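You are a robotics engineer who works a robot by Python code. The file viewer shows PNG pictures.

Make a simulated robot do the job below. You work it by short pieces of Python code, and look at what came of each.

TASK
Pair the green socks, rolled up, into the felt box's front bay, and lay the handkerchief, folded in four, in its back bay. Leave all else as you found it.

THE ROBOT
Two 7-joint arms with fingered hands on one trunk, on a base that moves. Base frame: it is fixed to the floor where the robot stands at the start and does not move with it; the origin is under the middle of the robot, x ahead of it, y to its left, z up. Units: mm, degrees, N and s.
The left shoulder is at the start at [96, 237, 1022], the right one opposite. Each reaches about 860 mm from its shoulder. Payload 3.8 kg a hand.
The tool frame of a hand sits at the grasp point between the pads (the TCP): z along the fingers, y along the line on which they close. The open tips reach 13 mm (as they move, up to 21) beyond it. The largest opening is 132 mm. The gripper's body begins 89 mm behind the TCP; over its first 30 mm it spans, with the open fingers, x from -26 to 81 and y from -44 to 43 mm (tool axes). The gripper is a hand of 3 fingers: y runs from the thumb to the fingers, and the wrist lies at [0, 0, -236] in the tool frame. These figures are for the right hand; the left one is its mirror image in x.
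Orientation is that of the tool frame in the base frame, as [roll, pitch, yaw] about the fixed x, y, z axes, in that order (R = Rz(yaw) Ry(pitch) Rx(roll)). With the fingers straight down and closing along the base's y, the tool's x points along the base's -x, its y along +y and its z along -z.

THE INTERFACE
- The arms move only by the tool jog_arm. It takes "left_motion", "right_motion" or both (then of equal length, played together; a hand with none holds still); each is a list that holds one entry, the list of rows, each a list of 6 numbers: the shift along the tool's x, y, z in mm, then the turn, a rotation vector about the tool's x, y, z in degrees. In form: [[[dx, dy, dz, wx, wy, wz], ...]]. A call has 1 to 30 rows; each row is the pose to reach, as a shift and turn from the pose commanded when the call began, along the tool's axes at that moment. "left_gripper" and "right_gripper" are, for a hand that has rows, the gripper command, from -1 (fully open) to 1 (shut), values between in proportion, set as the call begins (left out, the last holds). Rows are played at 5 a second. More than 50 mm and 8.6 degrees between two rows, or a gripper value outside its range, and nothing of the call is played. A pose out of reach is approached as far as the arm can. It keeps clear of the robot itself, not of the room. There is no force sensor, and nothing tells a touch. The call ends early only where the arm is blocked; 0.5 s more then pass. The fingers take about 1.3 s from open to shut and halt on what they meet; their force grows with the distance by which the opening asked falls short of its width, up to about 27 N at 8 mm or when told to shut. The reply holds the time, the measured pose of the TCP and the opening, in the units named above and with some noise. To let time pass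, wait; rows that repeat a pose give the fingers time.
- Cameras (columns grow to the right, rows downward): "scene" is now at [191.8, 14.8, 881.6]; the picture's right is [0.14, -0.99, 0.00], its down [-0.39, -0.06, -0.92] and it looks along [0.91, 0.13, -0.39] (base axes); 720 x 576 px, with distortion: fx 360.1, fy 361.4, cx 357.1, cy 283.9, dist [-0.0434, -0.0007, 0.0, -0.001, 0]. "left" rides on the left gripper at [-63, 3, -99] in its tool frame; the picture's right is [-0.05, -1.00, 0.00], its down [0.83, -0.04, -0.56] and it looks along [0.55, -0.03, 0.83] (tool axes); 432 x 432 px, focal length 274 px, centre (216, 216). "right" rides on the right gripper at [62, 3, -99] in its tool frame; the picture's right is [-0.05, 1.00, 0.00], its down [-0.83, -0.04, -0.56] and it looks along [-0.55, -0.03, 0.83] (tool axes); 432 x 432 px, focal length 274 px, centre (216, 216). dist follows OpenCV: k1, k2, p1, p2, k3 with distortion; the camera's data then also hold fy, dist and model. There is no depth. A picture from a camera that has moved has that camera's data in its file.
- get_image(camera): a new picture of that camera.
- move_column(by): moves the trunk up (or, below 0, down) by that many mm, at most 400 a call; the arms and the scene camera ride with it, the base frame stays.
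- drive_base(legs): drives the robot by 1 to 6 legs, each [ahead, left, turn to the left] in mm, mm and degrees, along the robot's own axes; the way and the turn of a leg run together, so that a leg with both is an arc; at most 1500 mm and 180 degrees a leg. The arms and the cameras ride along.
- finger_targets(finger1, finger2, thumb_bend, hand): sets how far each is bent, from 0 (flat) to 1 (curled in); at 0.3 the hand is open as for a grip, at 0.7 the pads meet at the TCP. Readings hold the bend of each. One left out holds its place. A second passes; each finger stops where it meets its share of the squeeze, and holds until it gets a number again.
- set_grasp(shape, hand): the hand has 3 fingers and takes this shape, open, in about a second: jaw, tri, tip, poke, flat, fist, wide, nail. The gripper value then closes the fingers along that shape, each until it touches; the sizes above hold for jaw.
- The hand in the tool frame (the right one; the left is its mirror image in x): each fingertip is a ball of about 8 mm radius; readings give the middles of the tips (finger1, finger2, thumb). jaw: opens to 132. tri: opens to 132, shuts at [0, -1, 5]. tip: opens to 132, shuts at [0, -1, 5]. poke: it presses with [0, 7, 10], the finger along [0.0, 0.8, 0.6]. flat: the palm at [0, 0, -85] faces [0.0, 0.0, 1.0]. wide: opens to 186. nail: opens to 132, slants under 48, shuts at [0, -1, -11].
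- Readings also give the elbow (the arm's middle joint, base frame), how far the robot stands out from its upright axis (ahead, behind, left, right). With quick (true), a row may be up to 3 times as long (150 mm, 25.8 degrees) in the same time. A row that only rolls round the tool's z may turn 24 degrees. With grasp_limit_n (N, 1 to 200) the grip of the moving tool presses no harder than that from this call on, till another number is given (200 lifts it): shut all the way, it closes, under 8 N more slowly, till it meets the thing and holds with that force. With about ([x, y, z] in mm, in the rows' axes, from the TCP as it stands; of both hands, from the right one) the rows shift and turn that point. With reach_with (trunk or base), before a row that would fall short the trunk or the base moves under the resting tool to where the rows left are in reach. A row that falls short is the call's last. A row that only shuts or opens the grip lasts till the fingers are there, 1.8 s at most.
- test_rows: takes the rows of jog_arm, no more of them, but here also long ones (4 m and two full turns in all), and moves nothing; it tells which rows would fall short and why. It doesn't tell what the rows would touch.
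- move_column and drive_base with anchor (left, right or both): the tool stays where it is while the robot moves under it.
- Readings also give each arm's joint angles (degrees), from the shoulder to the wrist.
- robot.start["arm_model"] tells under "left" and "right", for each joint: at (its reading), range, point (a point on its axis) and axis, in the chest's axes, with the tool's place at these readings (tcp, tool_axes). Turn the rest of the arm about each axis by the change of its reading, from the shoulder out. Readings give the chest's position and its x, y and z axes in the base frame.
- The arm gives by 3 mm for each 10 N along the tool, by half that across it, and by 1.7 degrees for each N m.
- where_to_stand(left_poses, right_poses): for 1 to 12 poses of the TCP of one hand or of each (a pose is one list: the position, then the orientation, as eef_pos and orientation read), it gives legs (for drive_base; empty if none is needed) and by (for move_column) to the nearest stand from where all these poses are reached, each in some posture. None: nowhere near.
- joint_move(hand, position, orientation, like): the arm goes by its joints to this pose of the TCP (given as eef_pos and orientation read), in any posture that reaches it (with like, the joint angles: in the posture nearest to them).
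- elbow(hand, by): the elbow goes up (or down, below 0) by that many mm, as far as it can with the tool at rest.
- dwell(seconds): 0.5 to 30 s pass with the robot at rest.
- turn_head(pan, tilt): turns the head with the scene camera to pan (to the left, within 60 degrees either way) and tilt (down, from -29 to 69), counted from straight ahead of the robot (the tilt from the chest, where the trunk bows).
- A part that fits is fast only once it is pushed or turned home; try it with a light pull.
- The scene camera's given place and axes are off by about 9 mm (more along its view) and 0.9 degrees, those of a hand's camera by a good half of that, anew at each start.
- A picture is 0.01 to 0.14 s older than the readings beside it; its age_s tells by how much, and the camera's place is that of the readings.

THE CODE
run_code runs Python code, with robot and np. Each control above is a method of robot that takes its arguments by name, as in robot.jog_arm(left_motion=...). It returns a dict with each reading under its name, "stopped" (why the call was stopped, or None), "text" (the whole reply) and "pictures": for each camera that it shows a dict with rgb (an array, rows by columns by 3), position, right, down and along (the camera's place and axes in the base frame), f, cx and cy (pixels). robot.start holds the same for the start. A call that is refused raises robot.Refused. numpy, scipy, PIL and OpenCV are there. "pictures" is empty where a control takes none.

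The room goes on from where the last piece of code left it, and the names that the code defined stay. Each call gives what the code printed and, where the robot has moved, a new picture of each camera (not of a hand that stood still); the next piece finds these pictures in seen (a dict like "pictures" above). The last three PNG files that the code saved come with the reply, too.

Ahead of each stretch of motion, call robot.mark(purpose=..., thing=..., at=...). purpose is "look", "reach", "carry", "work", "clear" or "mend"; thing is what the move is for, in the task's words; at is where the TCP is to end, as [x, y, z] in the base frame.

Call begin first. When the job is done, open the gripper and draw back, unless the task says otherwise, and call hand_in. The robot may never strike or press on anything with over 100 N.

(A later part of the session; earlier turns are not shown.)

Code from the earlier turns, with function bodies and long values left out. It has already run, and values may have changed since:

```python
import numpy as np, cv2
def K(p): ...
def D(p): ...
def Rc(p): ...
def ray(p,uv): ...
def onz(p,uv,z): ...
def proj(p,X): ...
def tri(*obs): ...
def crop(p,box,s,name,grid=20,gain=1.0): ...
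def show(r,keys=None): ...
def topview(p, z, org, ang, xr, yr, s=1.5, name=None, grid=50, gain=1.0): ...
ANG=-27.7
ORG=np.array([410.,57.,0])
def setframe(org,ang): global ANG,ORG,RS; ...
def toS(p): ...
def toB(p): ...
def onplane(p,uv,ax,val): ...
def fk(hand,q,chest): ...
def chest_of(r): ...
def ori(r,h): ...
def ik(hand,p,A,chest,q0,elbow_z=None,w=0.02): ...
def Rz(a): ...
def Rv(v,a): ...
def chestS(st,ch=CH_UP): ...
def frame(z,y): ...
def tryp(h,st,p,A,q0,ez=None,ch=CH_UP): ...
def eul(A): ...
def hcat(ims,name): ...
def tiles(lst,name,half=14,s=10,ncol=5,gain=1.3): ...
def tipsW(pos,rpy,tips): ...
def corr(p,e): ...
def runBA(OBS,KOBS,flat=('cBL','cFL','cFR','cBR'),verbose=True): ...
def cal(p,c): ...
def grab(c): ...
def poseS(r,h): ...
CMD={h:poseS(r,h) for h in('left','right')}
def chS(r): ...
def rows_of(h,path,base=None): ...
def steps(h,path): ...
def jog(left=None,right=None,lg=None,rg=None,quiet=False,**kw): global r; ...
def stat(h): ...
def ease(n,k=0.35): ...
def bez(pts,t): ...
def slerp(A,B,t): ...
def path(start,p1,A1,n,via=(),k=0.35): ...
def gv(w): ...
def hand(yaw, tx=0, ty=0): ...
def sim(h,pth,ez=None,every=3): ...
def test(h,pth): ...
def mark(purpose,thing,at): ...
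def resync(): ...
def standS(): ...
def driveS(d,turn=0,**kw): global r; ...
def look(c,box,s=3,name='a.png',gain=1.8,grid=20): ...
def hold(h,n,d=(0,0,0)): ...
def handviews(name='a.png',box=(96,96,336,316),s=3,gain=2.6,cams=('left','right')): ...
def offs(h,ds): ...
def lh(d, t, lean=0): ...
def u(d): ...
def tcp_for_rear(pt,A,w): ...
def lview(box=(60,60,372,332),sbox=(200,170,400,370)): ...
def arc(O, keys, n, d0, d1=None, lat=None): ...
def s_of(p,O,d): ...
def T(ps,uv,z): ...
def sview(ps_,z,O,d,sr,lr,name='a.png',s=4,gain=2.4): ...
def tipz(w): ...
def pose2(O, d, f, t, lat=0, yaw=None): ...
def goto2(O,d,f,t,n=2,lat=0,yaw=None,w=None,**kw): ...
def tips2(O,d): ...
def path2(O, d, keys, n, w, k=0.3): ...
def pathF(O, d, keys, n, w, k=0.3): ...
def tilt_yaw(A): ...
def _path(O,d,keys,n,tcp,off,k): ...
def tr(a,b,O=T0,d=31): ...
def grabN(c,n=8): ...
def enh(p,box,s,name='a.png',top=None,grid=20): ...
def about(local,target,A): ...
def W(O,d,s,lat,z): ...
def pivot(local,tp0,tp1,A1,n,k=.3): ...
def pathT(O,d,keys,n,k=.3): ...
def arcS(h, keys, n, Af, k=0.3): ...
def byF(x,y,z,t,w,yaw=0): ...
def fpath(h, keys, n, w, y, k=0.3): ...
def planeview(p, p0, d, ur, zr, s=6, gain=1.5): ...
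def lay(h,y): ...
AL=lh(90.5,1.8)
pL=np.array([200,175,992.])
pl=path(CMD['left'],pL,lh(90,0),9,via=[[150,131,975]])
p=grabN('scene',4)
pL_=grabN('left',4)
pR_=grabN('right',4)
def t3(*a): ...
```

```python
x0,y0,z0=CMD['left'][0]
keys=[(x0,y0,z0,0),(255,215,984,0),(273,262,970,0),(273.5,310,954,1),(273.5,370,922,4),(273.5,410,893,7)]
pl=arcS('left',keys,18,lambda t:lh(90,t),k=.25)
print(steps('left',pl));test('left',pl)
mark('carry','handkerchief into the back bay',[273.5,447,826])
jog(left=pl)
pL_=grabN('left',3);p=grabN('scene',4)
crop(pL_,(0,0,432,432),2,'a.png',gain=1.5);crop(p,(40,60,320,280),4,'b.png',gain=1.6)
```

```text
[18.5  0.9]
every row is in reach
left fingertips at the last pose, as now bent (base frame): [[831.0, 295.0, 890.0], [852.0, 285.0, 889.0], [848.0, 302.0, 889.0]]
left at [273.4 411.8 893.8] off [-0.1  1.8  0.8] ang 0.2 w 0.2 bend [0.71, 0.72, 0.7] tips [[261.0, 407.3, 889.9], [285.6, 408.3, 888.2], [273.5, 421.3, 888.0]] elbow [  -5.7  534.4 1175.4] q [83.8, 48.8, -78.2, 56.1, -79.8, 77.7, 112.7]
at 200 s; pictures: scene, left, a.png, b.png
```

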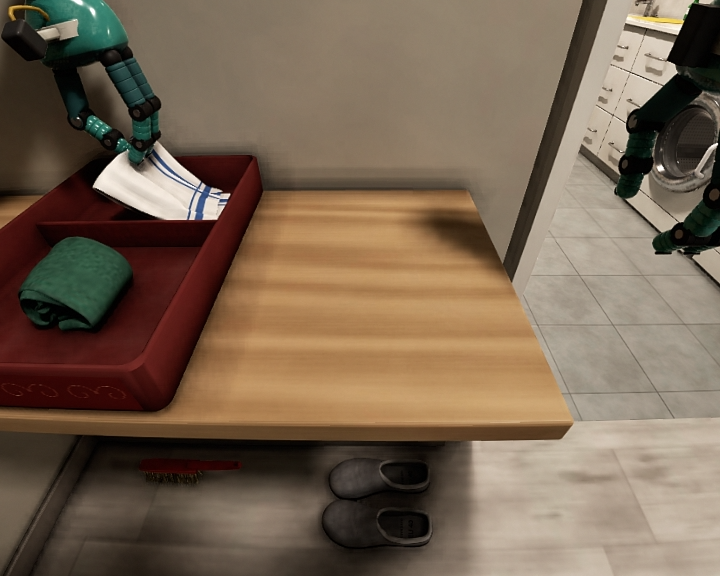

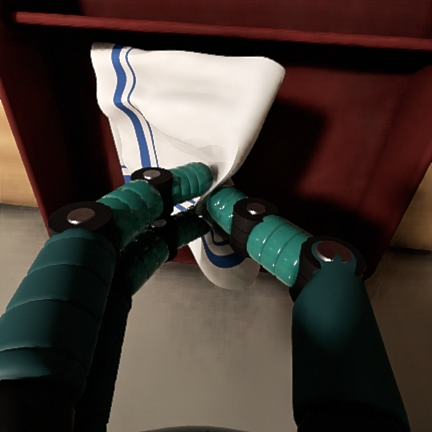

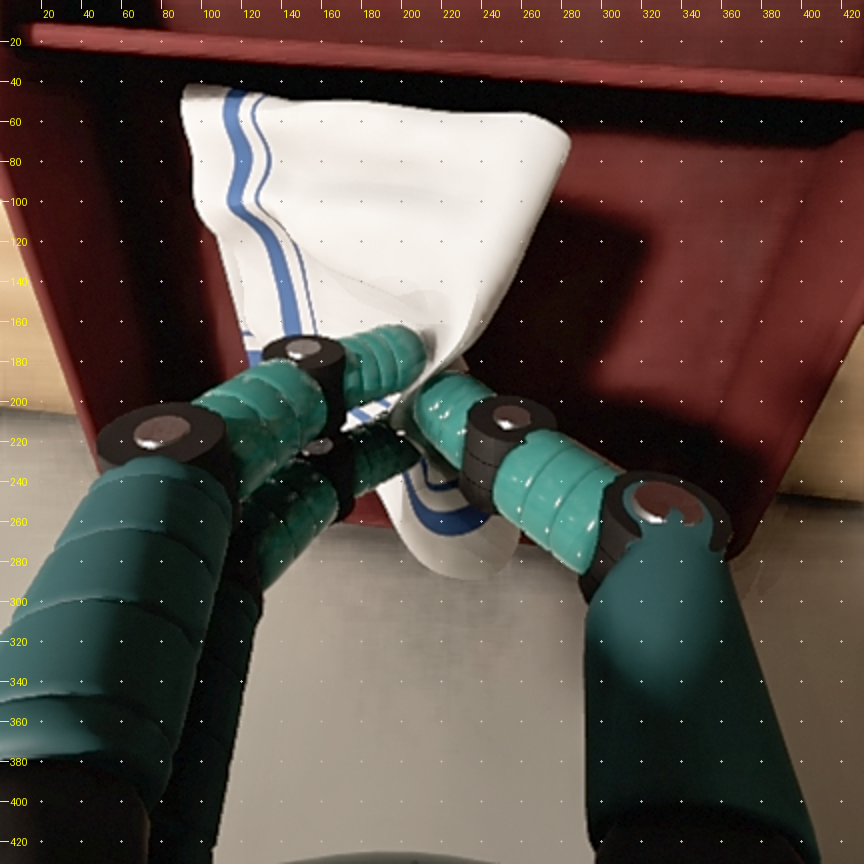

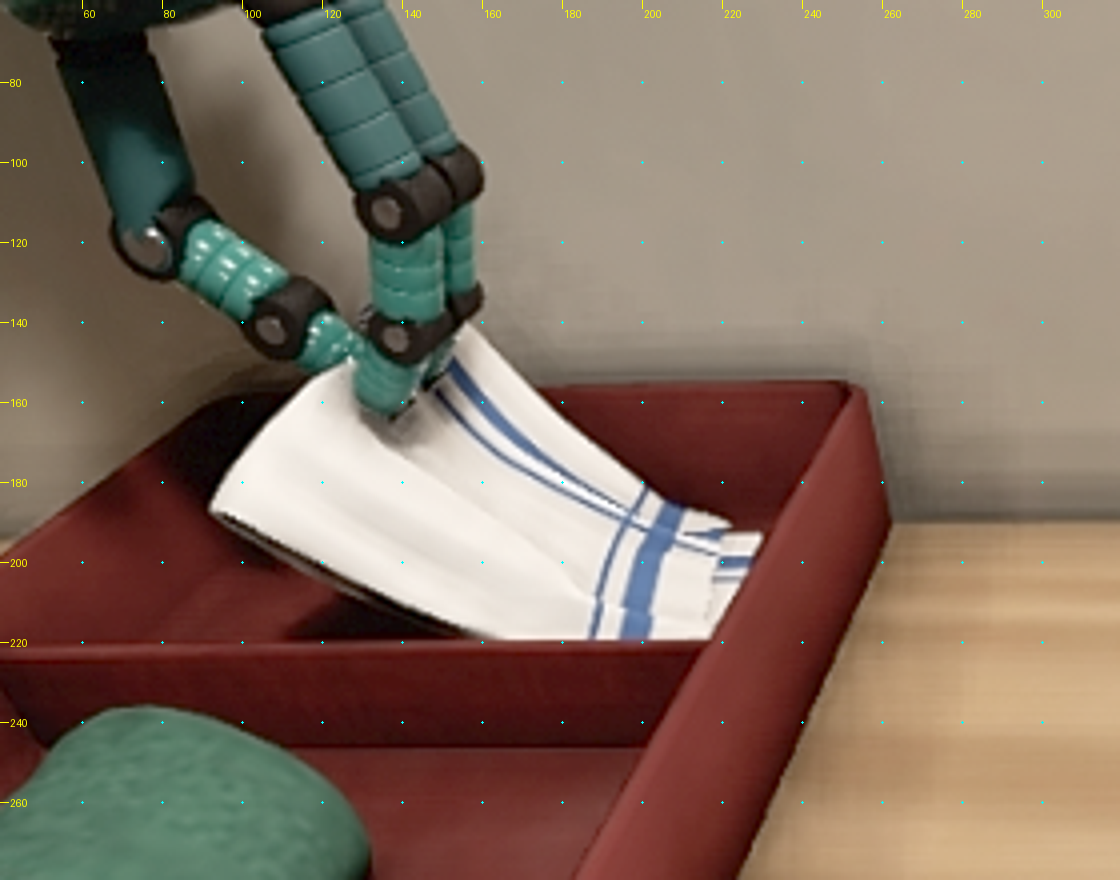

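```python
print('hem front',T(pL_,(91,42),813),'fold front',t3((p,(93,187)),(pL_,(284,70))),'fold back',t3((p,(152,137)),(pL_,(228,288))))
print('hem back',T(p,(229,193),811),T(p,(221,190),816))
topview(pL_,812,ORG,ANG,(180,370),(280,540),4,grid=20,gain=1.8).save('a.png')
```

```text
hem front [214.  329.1 813. ] fold front (array([217.2, 438. , 876.1]), [1.7, 1.7]) fold back (array([338.3, 425.5, 883.3]), [2.7, 2.7])
hem back [326.4 336.4 811. ] [325.7 346.1 816. ]
at 200 s; pictures: a.png
```

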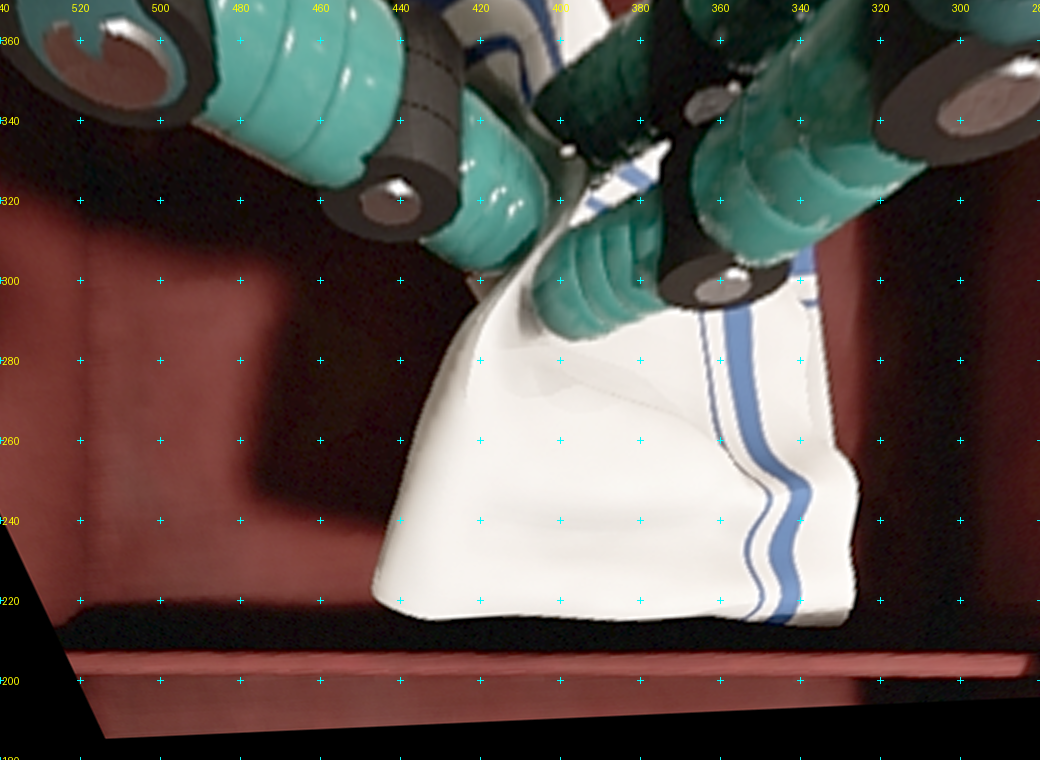

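```python
x0,y0,z0=CMD['left'][0]
keys=[(x0,y0,z0,7),(273,432,868,9),(273,444,842,11),(273,446,827,12)]
pl=arcS('left',keys,9,lambda t:lh(90,t),k=.3)
test('left',pl)
jog(left=pl)
pL_=grabN('left',2);crop(pL_,(0,0,432,432),2,'a.png',gain=1.5)
mark('clear','let go of the handkerchief',[250,440,930])
A=CMD['left'][1]
pl=offs('left',[(0,0,1),(0,1,3),(0,4,10),(0,8,22),(-2,10,42),(-8,8,66),(-18,2,88),(-26,-4,100)])
jog(left=pl,lg=gv(20))
pL_=grabN('left',3);p=grabN('scene',4)
topview(pL_,814,ORG,ANG,(180,370),(280,540),4,grid=20,gain=1.5).save('b.png');crop(p,(40,120,280,280),5,'c.png',gain=1.5)
```

```text
every row is in reach
left fingertips at the last pose, as now bent (base frame): [[847.0, 327.0, 825.0], [869.0, 316.0, 823.0], [864.0, 333.0, 823.0]]
left at [273.3 447.  827.9] off [0.3 1.  0.9] ang 0.2 w 0.2 bend [0.71, 0.72, 0.7] tips [[260.9, 442.2, 824.4], [285.5, 443.0, 822.6], [273.4, 456.0, 821.3]] elbow [ -14.3  533.  1130.5] q [76.2, 46.7, -75.8, 45.6, -76.7, 72.7, 100.1]
left at [246.1 443.6 929.2] off [-0.9  1.6  2.2] ang 0.1 w 19.7 bend [0.64, 0.64, 0.64] tips [[233.6, 424.6, 928.5], [257.9, 425.5, 926.6], [246.3, 461.0, 921.0]] elbow [ -37.9  583.9 1190.5] q [82.1, 59.3, -74.3, 65.8, -75.4, 78.9, 111.5]
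at 204 s; pictures: scene, left, a.png, b.png, c.png
```

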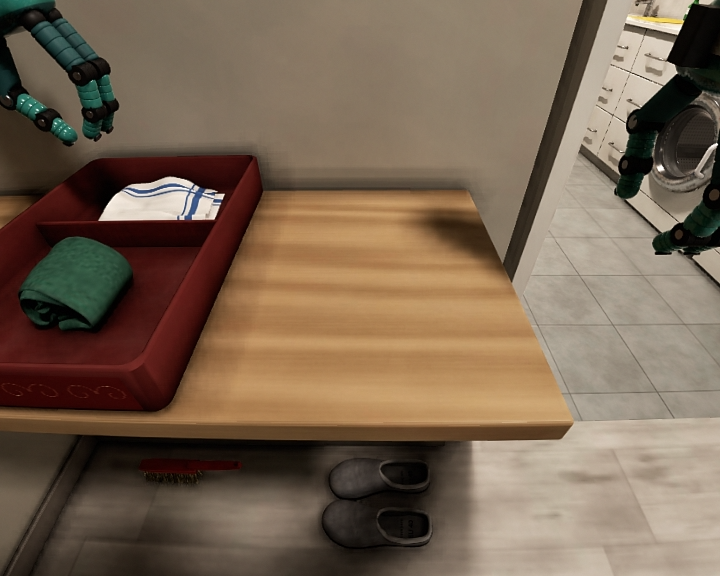

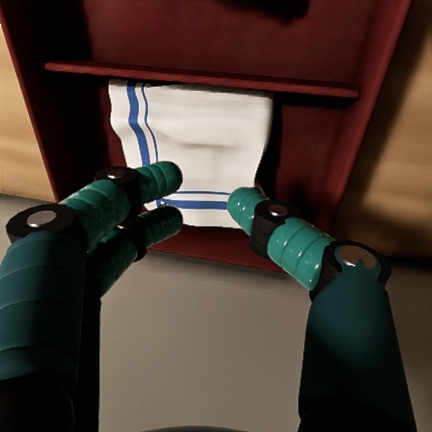

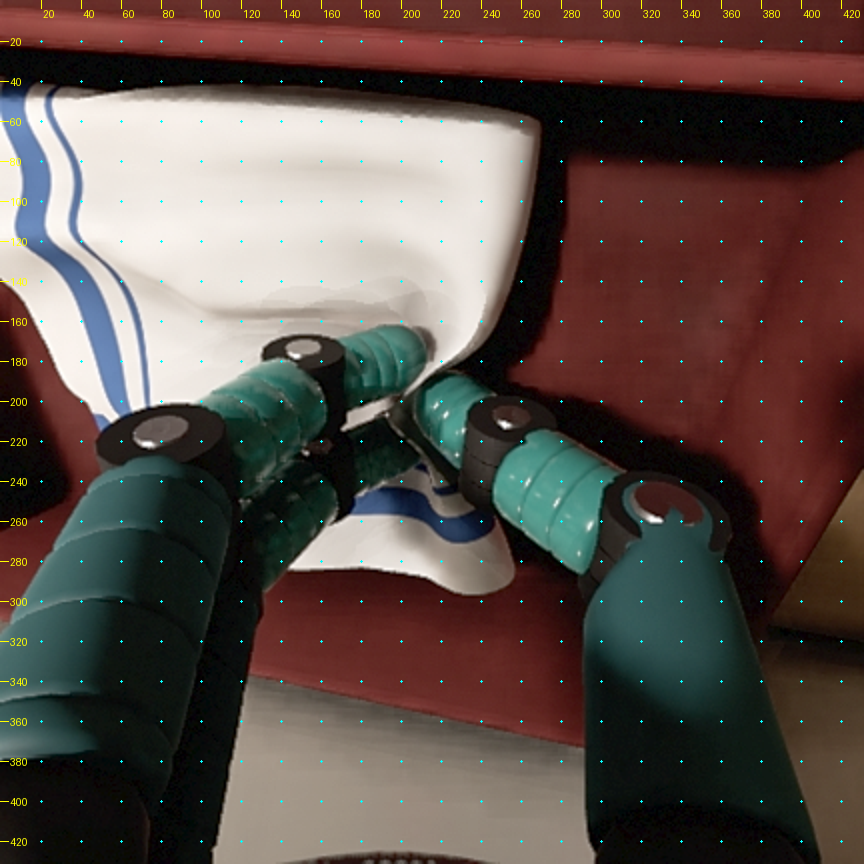

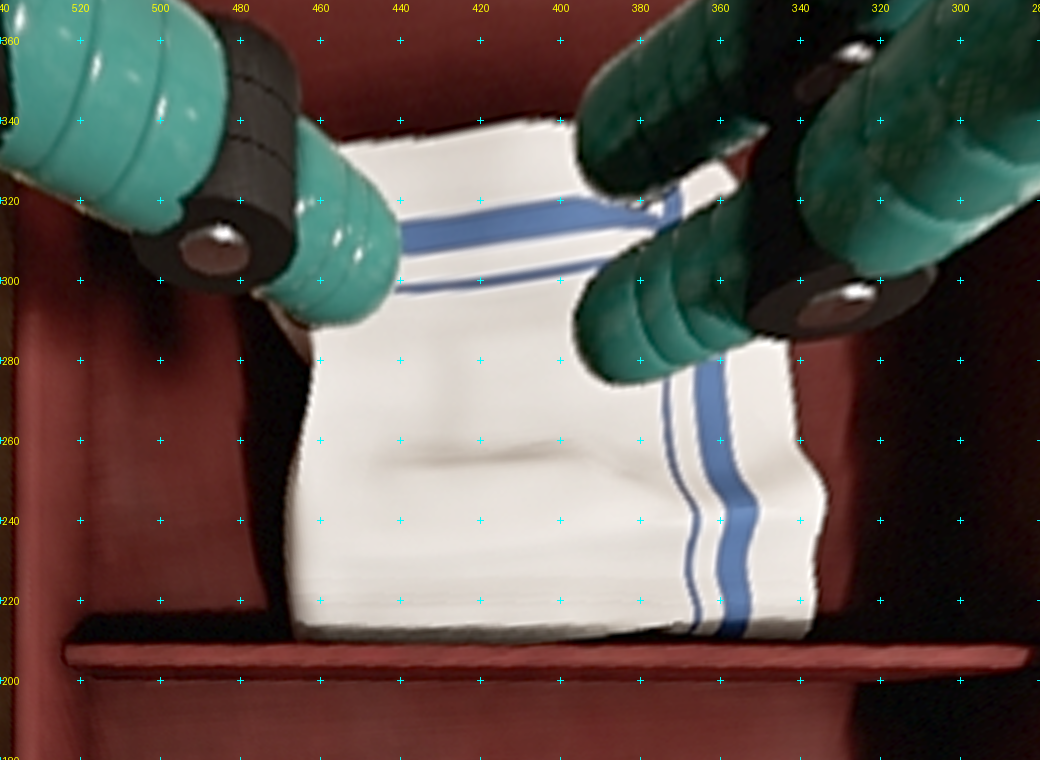

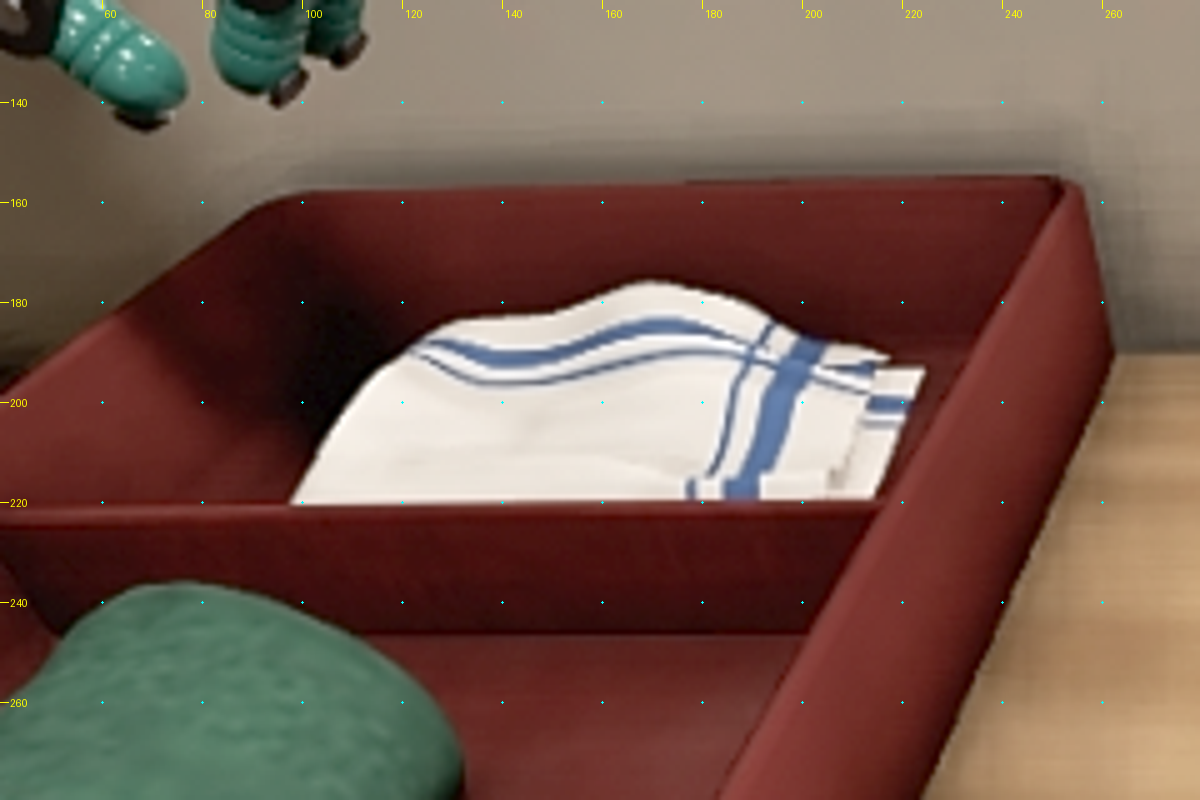

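```python
pL_=grabN('left',10);p=grabN('scene',10)
crop(pL_,(95,65,295,245),7,'a.png',gain=1.0)
crop(p,(85,165,235,230),11,'b.png',gain=0.8)
print('stripe cross',t3((p,(198,193)),(pL_,(160,204))))
print('ridge at thin stripe',t3((p,(177,216)),(pL_,(146,118))))
for uv in [(170,176),(130,184),(113,194),(217,191),(224,193)]:
    o=toS(p['position']);a=T(p,uv,808);d=a-o
    print(uv,[ (o+d*(x-o[0])/d[0]).round(0).tolist() for x in (325,335)])
```

```text
stripe cross (array([318.1, 375.2, 816.3]), [0.6, 0.6])
ridge at thin stripe (array([236.7, 370.6, 826.5]), [2.4, 2.4])
(170, 176) [[325.0, 410.0, 838.0], [335.0, 416.0, 833.0]]
(130, 184) [[325.0, 470.0, 827.0], [335.0, 478.0, 823.0]]
(113, 194) [[325.0, 502.0, 813.0], [335.0, 509.0, 808.0]]
(217, 191) [[325.0, 352.0, 815.0], [335.0, 356.0, 810.0]]
(224, 193) [[325.0, 343.0, 812.0], [335.0, 347.0, 807.0]]
at 204 s; pictures: a.png, b.png
```

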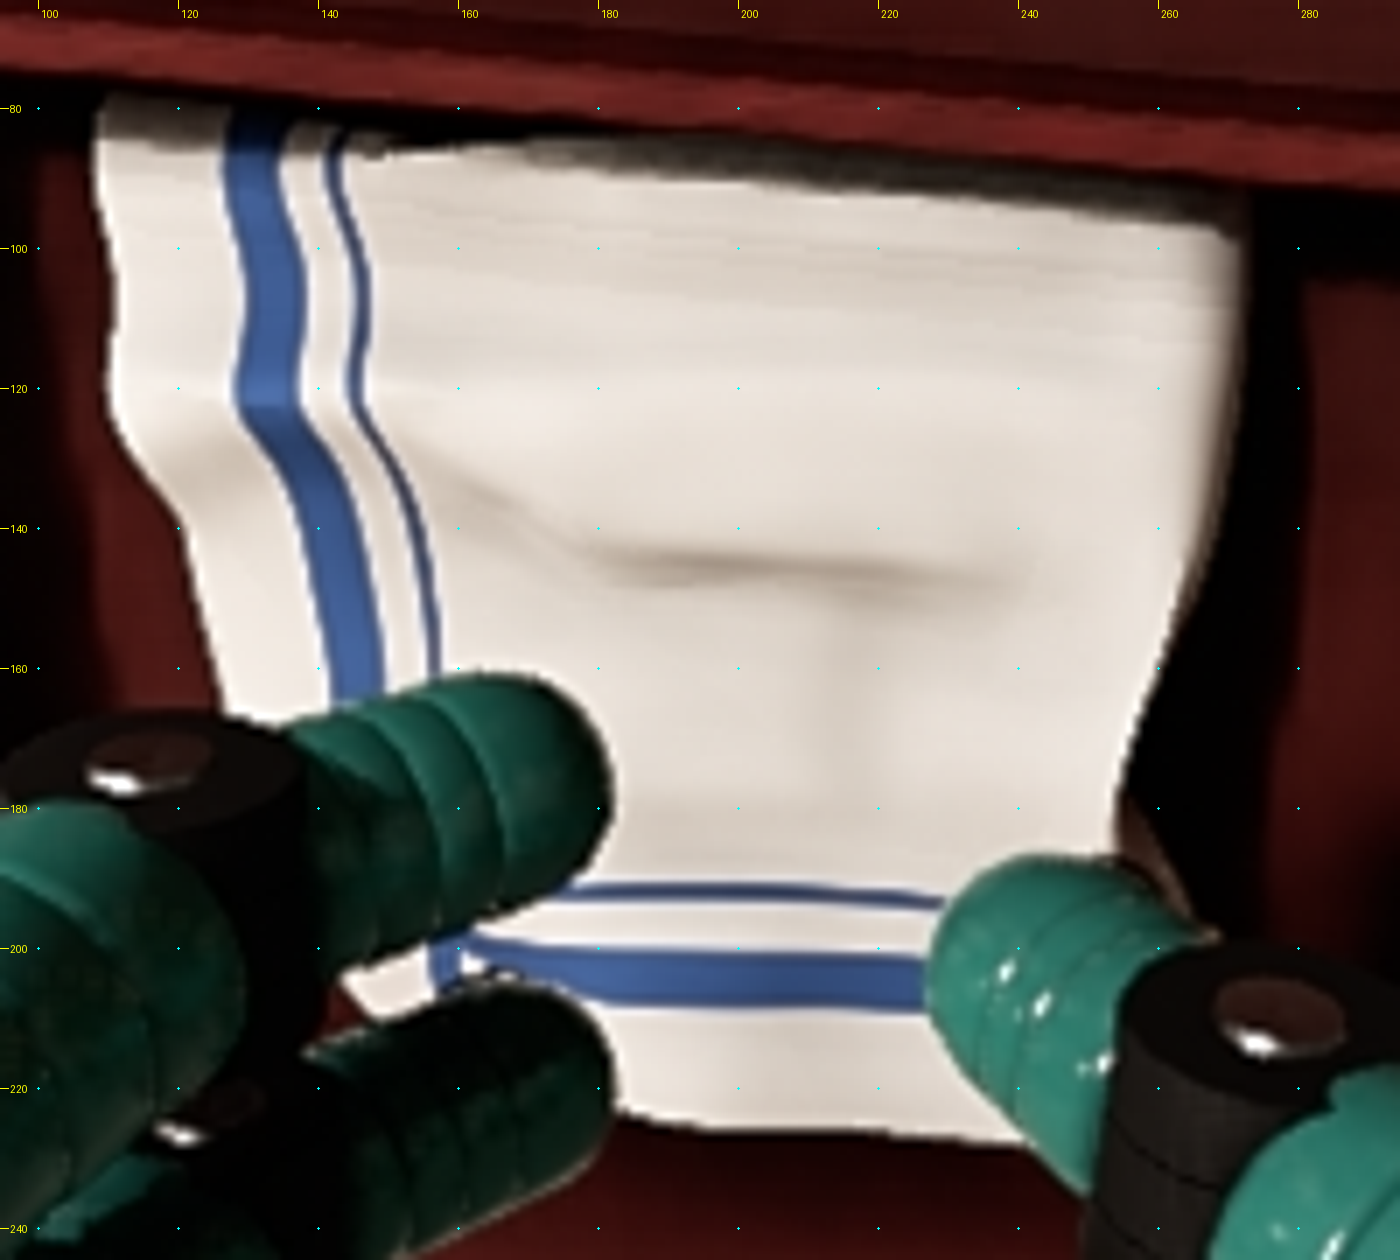

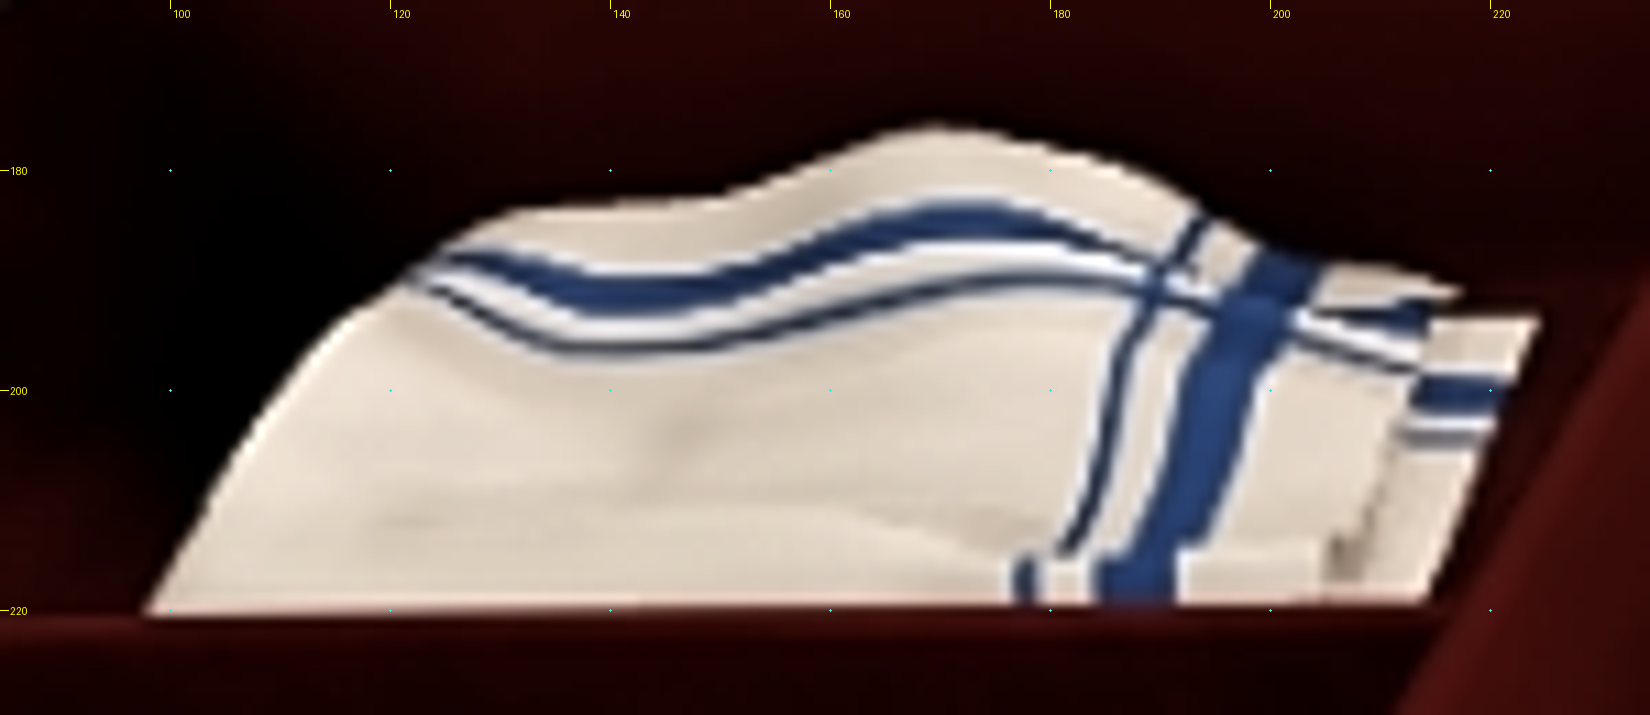

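```python
pL1=pL_;pS=p
pe=np.array([232,325,915.])
pl=path(CMD['left'],pe,lh(90,-4),8,via=[[238,380,930]])
mark('look','handkerchief in the back bay',pe)
jog(left=pl,lg=gv(110))
pL2=grabN('left',10)
crop(pL2,(150,40,432,270),6,'a.png',gain=1.0)
hcat([topview(pL1,814,ORG,ANG,(195,350),(310,490),5,grid=20,gain=1.2),topview(pL2,814,ORG,ANG,(195,350),(310,490),5,grid=20,gain=1.2)],'b.png')
```

```text
left at [233.1 326.3 916.3] off [1.1 1.3 1.3] ang 0.2 w 110.1 bend [0.37, 0.37, 0.37] tips [[221.3, 264.4, 905.2], [245.2, 263.8, 906.2], [233.2, 389.9, 916.5]] elbow [   9.4  501.4 1206. ] q [91.8, 44.8, -84.3, 73.2, -86.7, 82.2, 137.0]
at 206 s; pictures: scene, left, a.png, b.png
```

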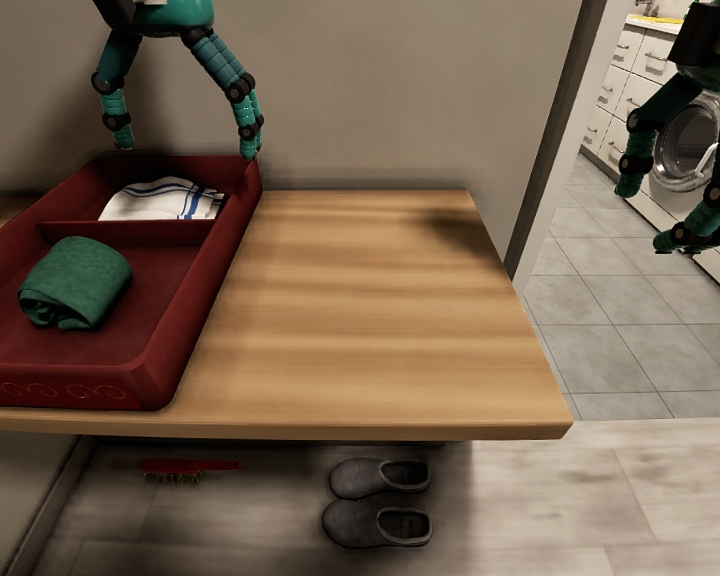

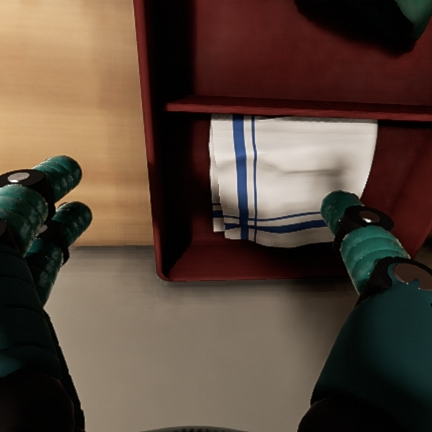

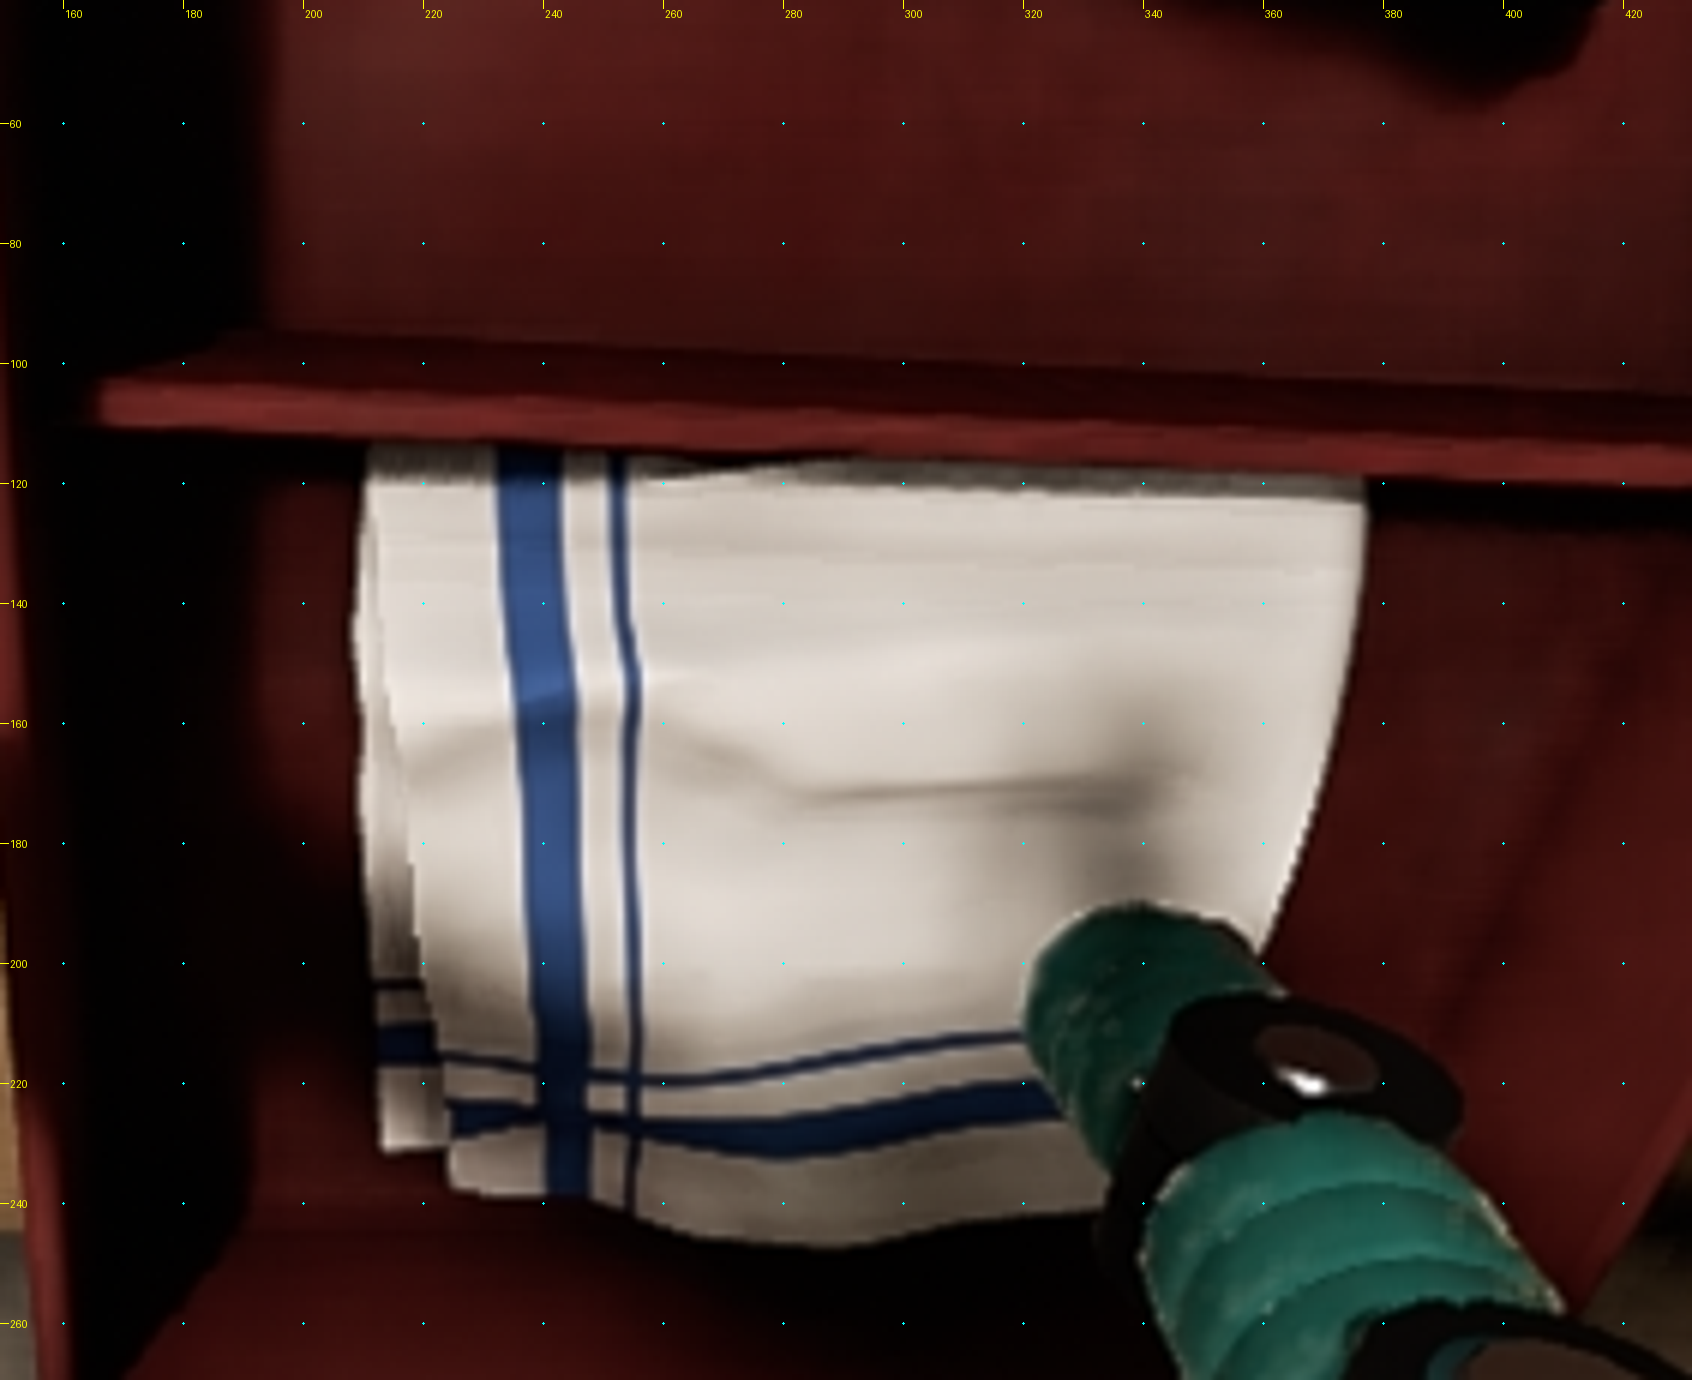

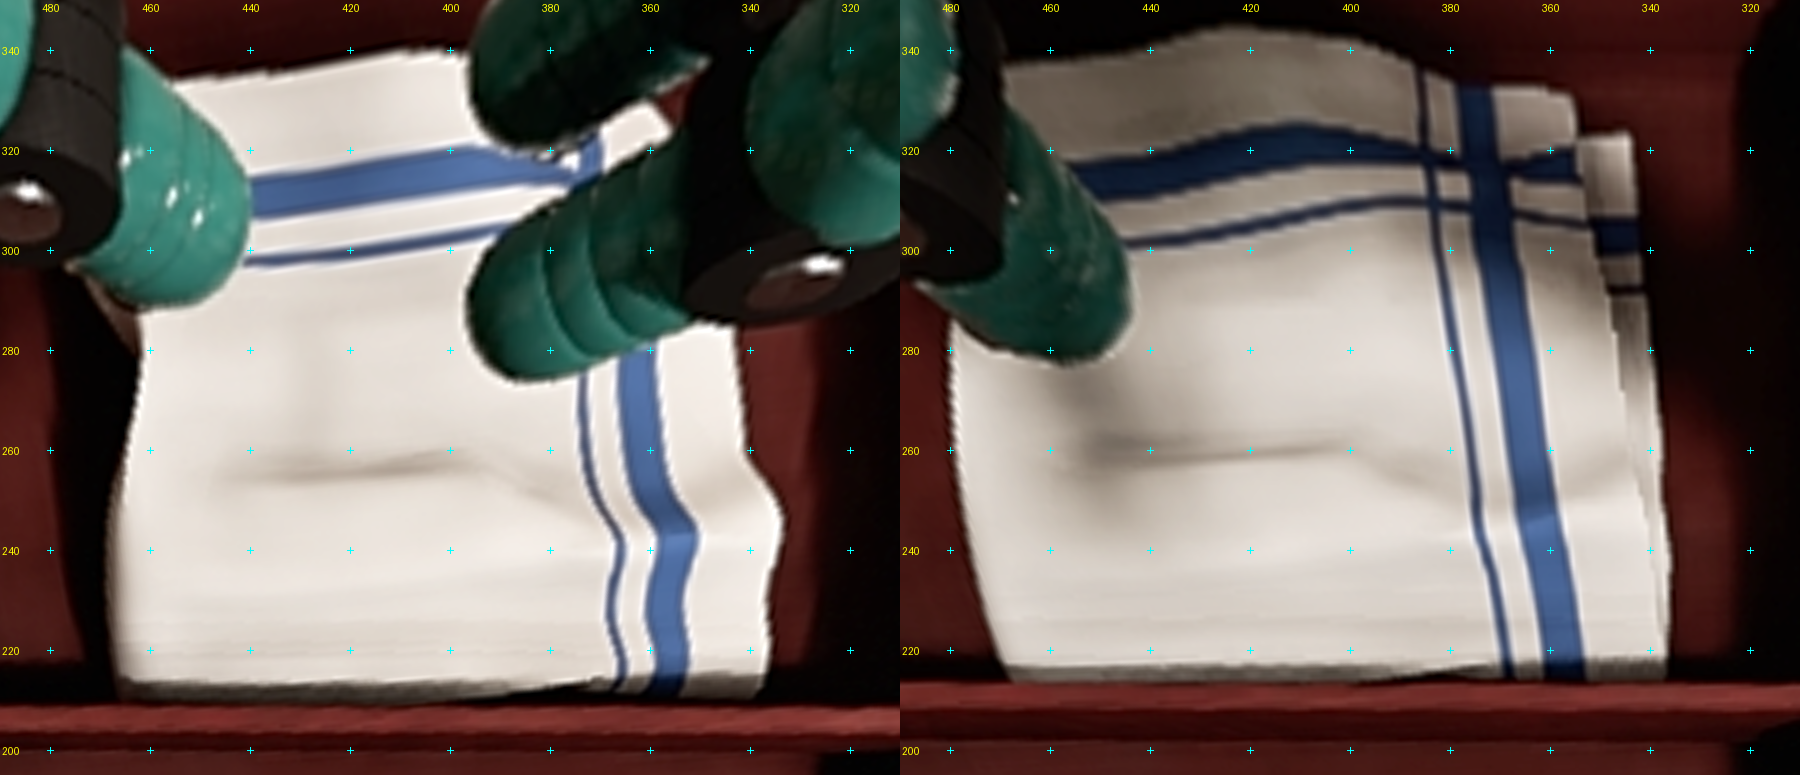

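```python
pe=np.array([30,380,975.]);pq=np.array([10,-110,945.])
pl=path(CMD['left'],pe,lh(55,-8),12,via=[[190,335,975]]);pr=path(CMD['right'],pq,lh(0,-8),12)
print(steps('left',pl),steps('right',pr));test('left',pl);test('right',pr)
mark('clear','hands away from the felt box',pe)
jog(left=pl,right=pr,lg=-1,rg=-1)
pL_=grabN('left',6);p=grabN('scene',8)
crop(pL_,(0,0,432,432),3,'a.png',gain=1.8,grid=0)
crop(p,(0,130,290,440),4,'b.png',gain=1.6,grid=0)
topview(p,800,ORG,ANG,(-20,370),(-20,560),2,grid=50,gain=1.4).save('c.png')
```

```text
[24.3  3.4] [12.3  0.5]
every row is in reach
left fingertips at the last pose, as now bent (base frame): [[554.0, 364.0, 962.0], [565.0, 343.0, 963.0], [672.0, 411.0, 981.0]]
every row is in reach
right fingertips at the last pose, as now bent (base frame): [[329.0, -36.0, 934.0], [340.0, -14.0, 934.0], [401.0, -60.0, 946.0]]
left at [ 29.7 381.2 977.1] off [-0.3  1.2  2.1] ang 0.5 w 131.6 bend [0.3, 0.3, 0.29] tips [[-21.8, 329.2, 961.5], [-1.9, 315.2, 961.7], [72.3, 443.2, 982.7]] elbow [ -94.6  633.2 1264.1] q [93.8, 76.1, -81.6, 132.2, -89.7, 83.9, 131.2]
right at [  11.3 -109.5  944.3] off [ 1.3  0.5 -0.7] ang 0.1 w 131.2 bend [0.3, 0.3, 0.3] tips [[-61.3, -121.6, 929.0], [-61.0, -97.4, 928.9], [86.5, -109.6, 950.6]] elbow [-148.  -375.5 1242.3] q [79.3, 86.7, -75.0, 138.9, 82.6, -74.7, -107.8]
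at 209 s; pictures: scene, right, left, a.png, b.png, c.png
```

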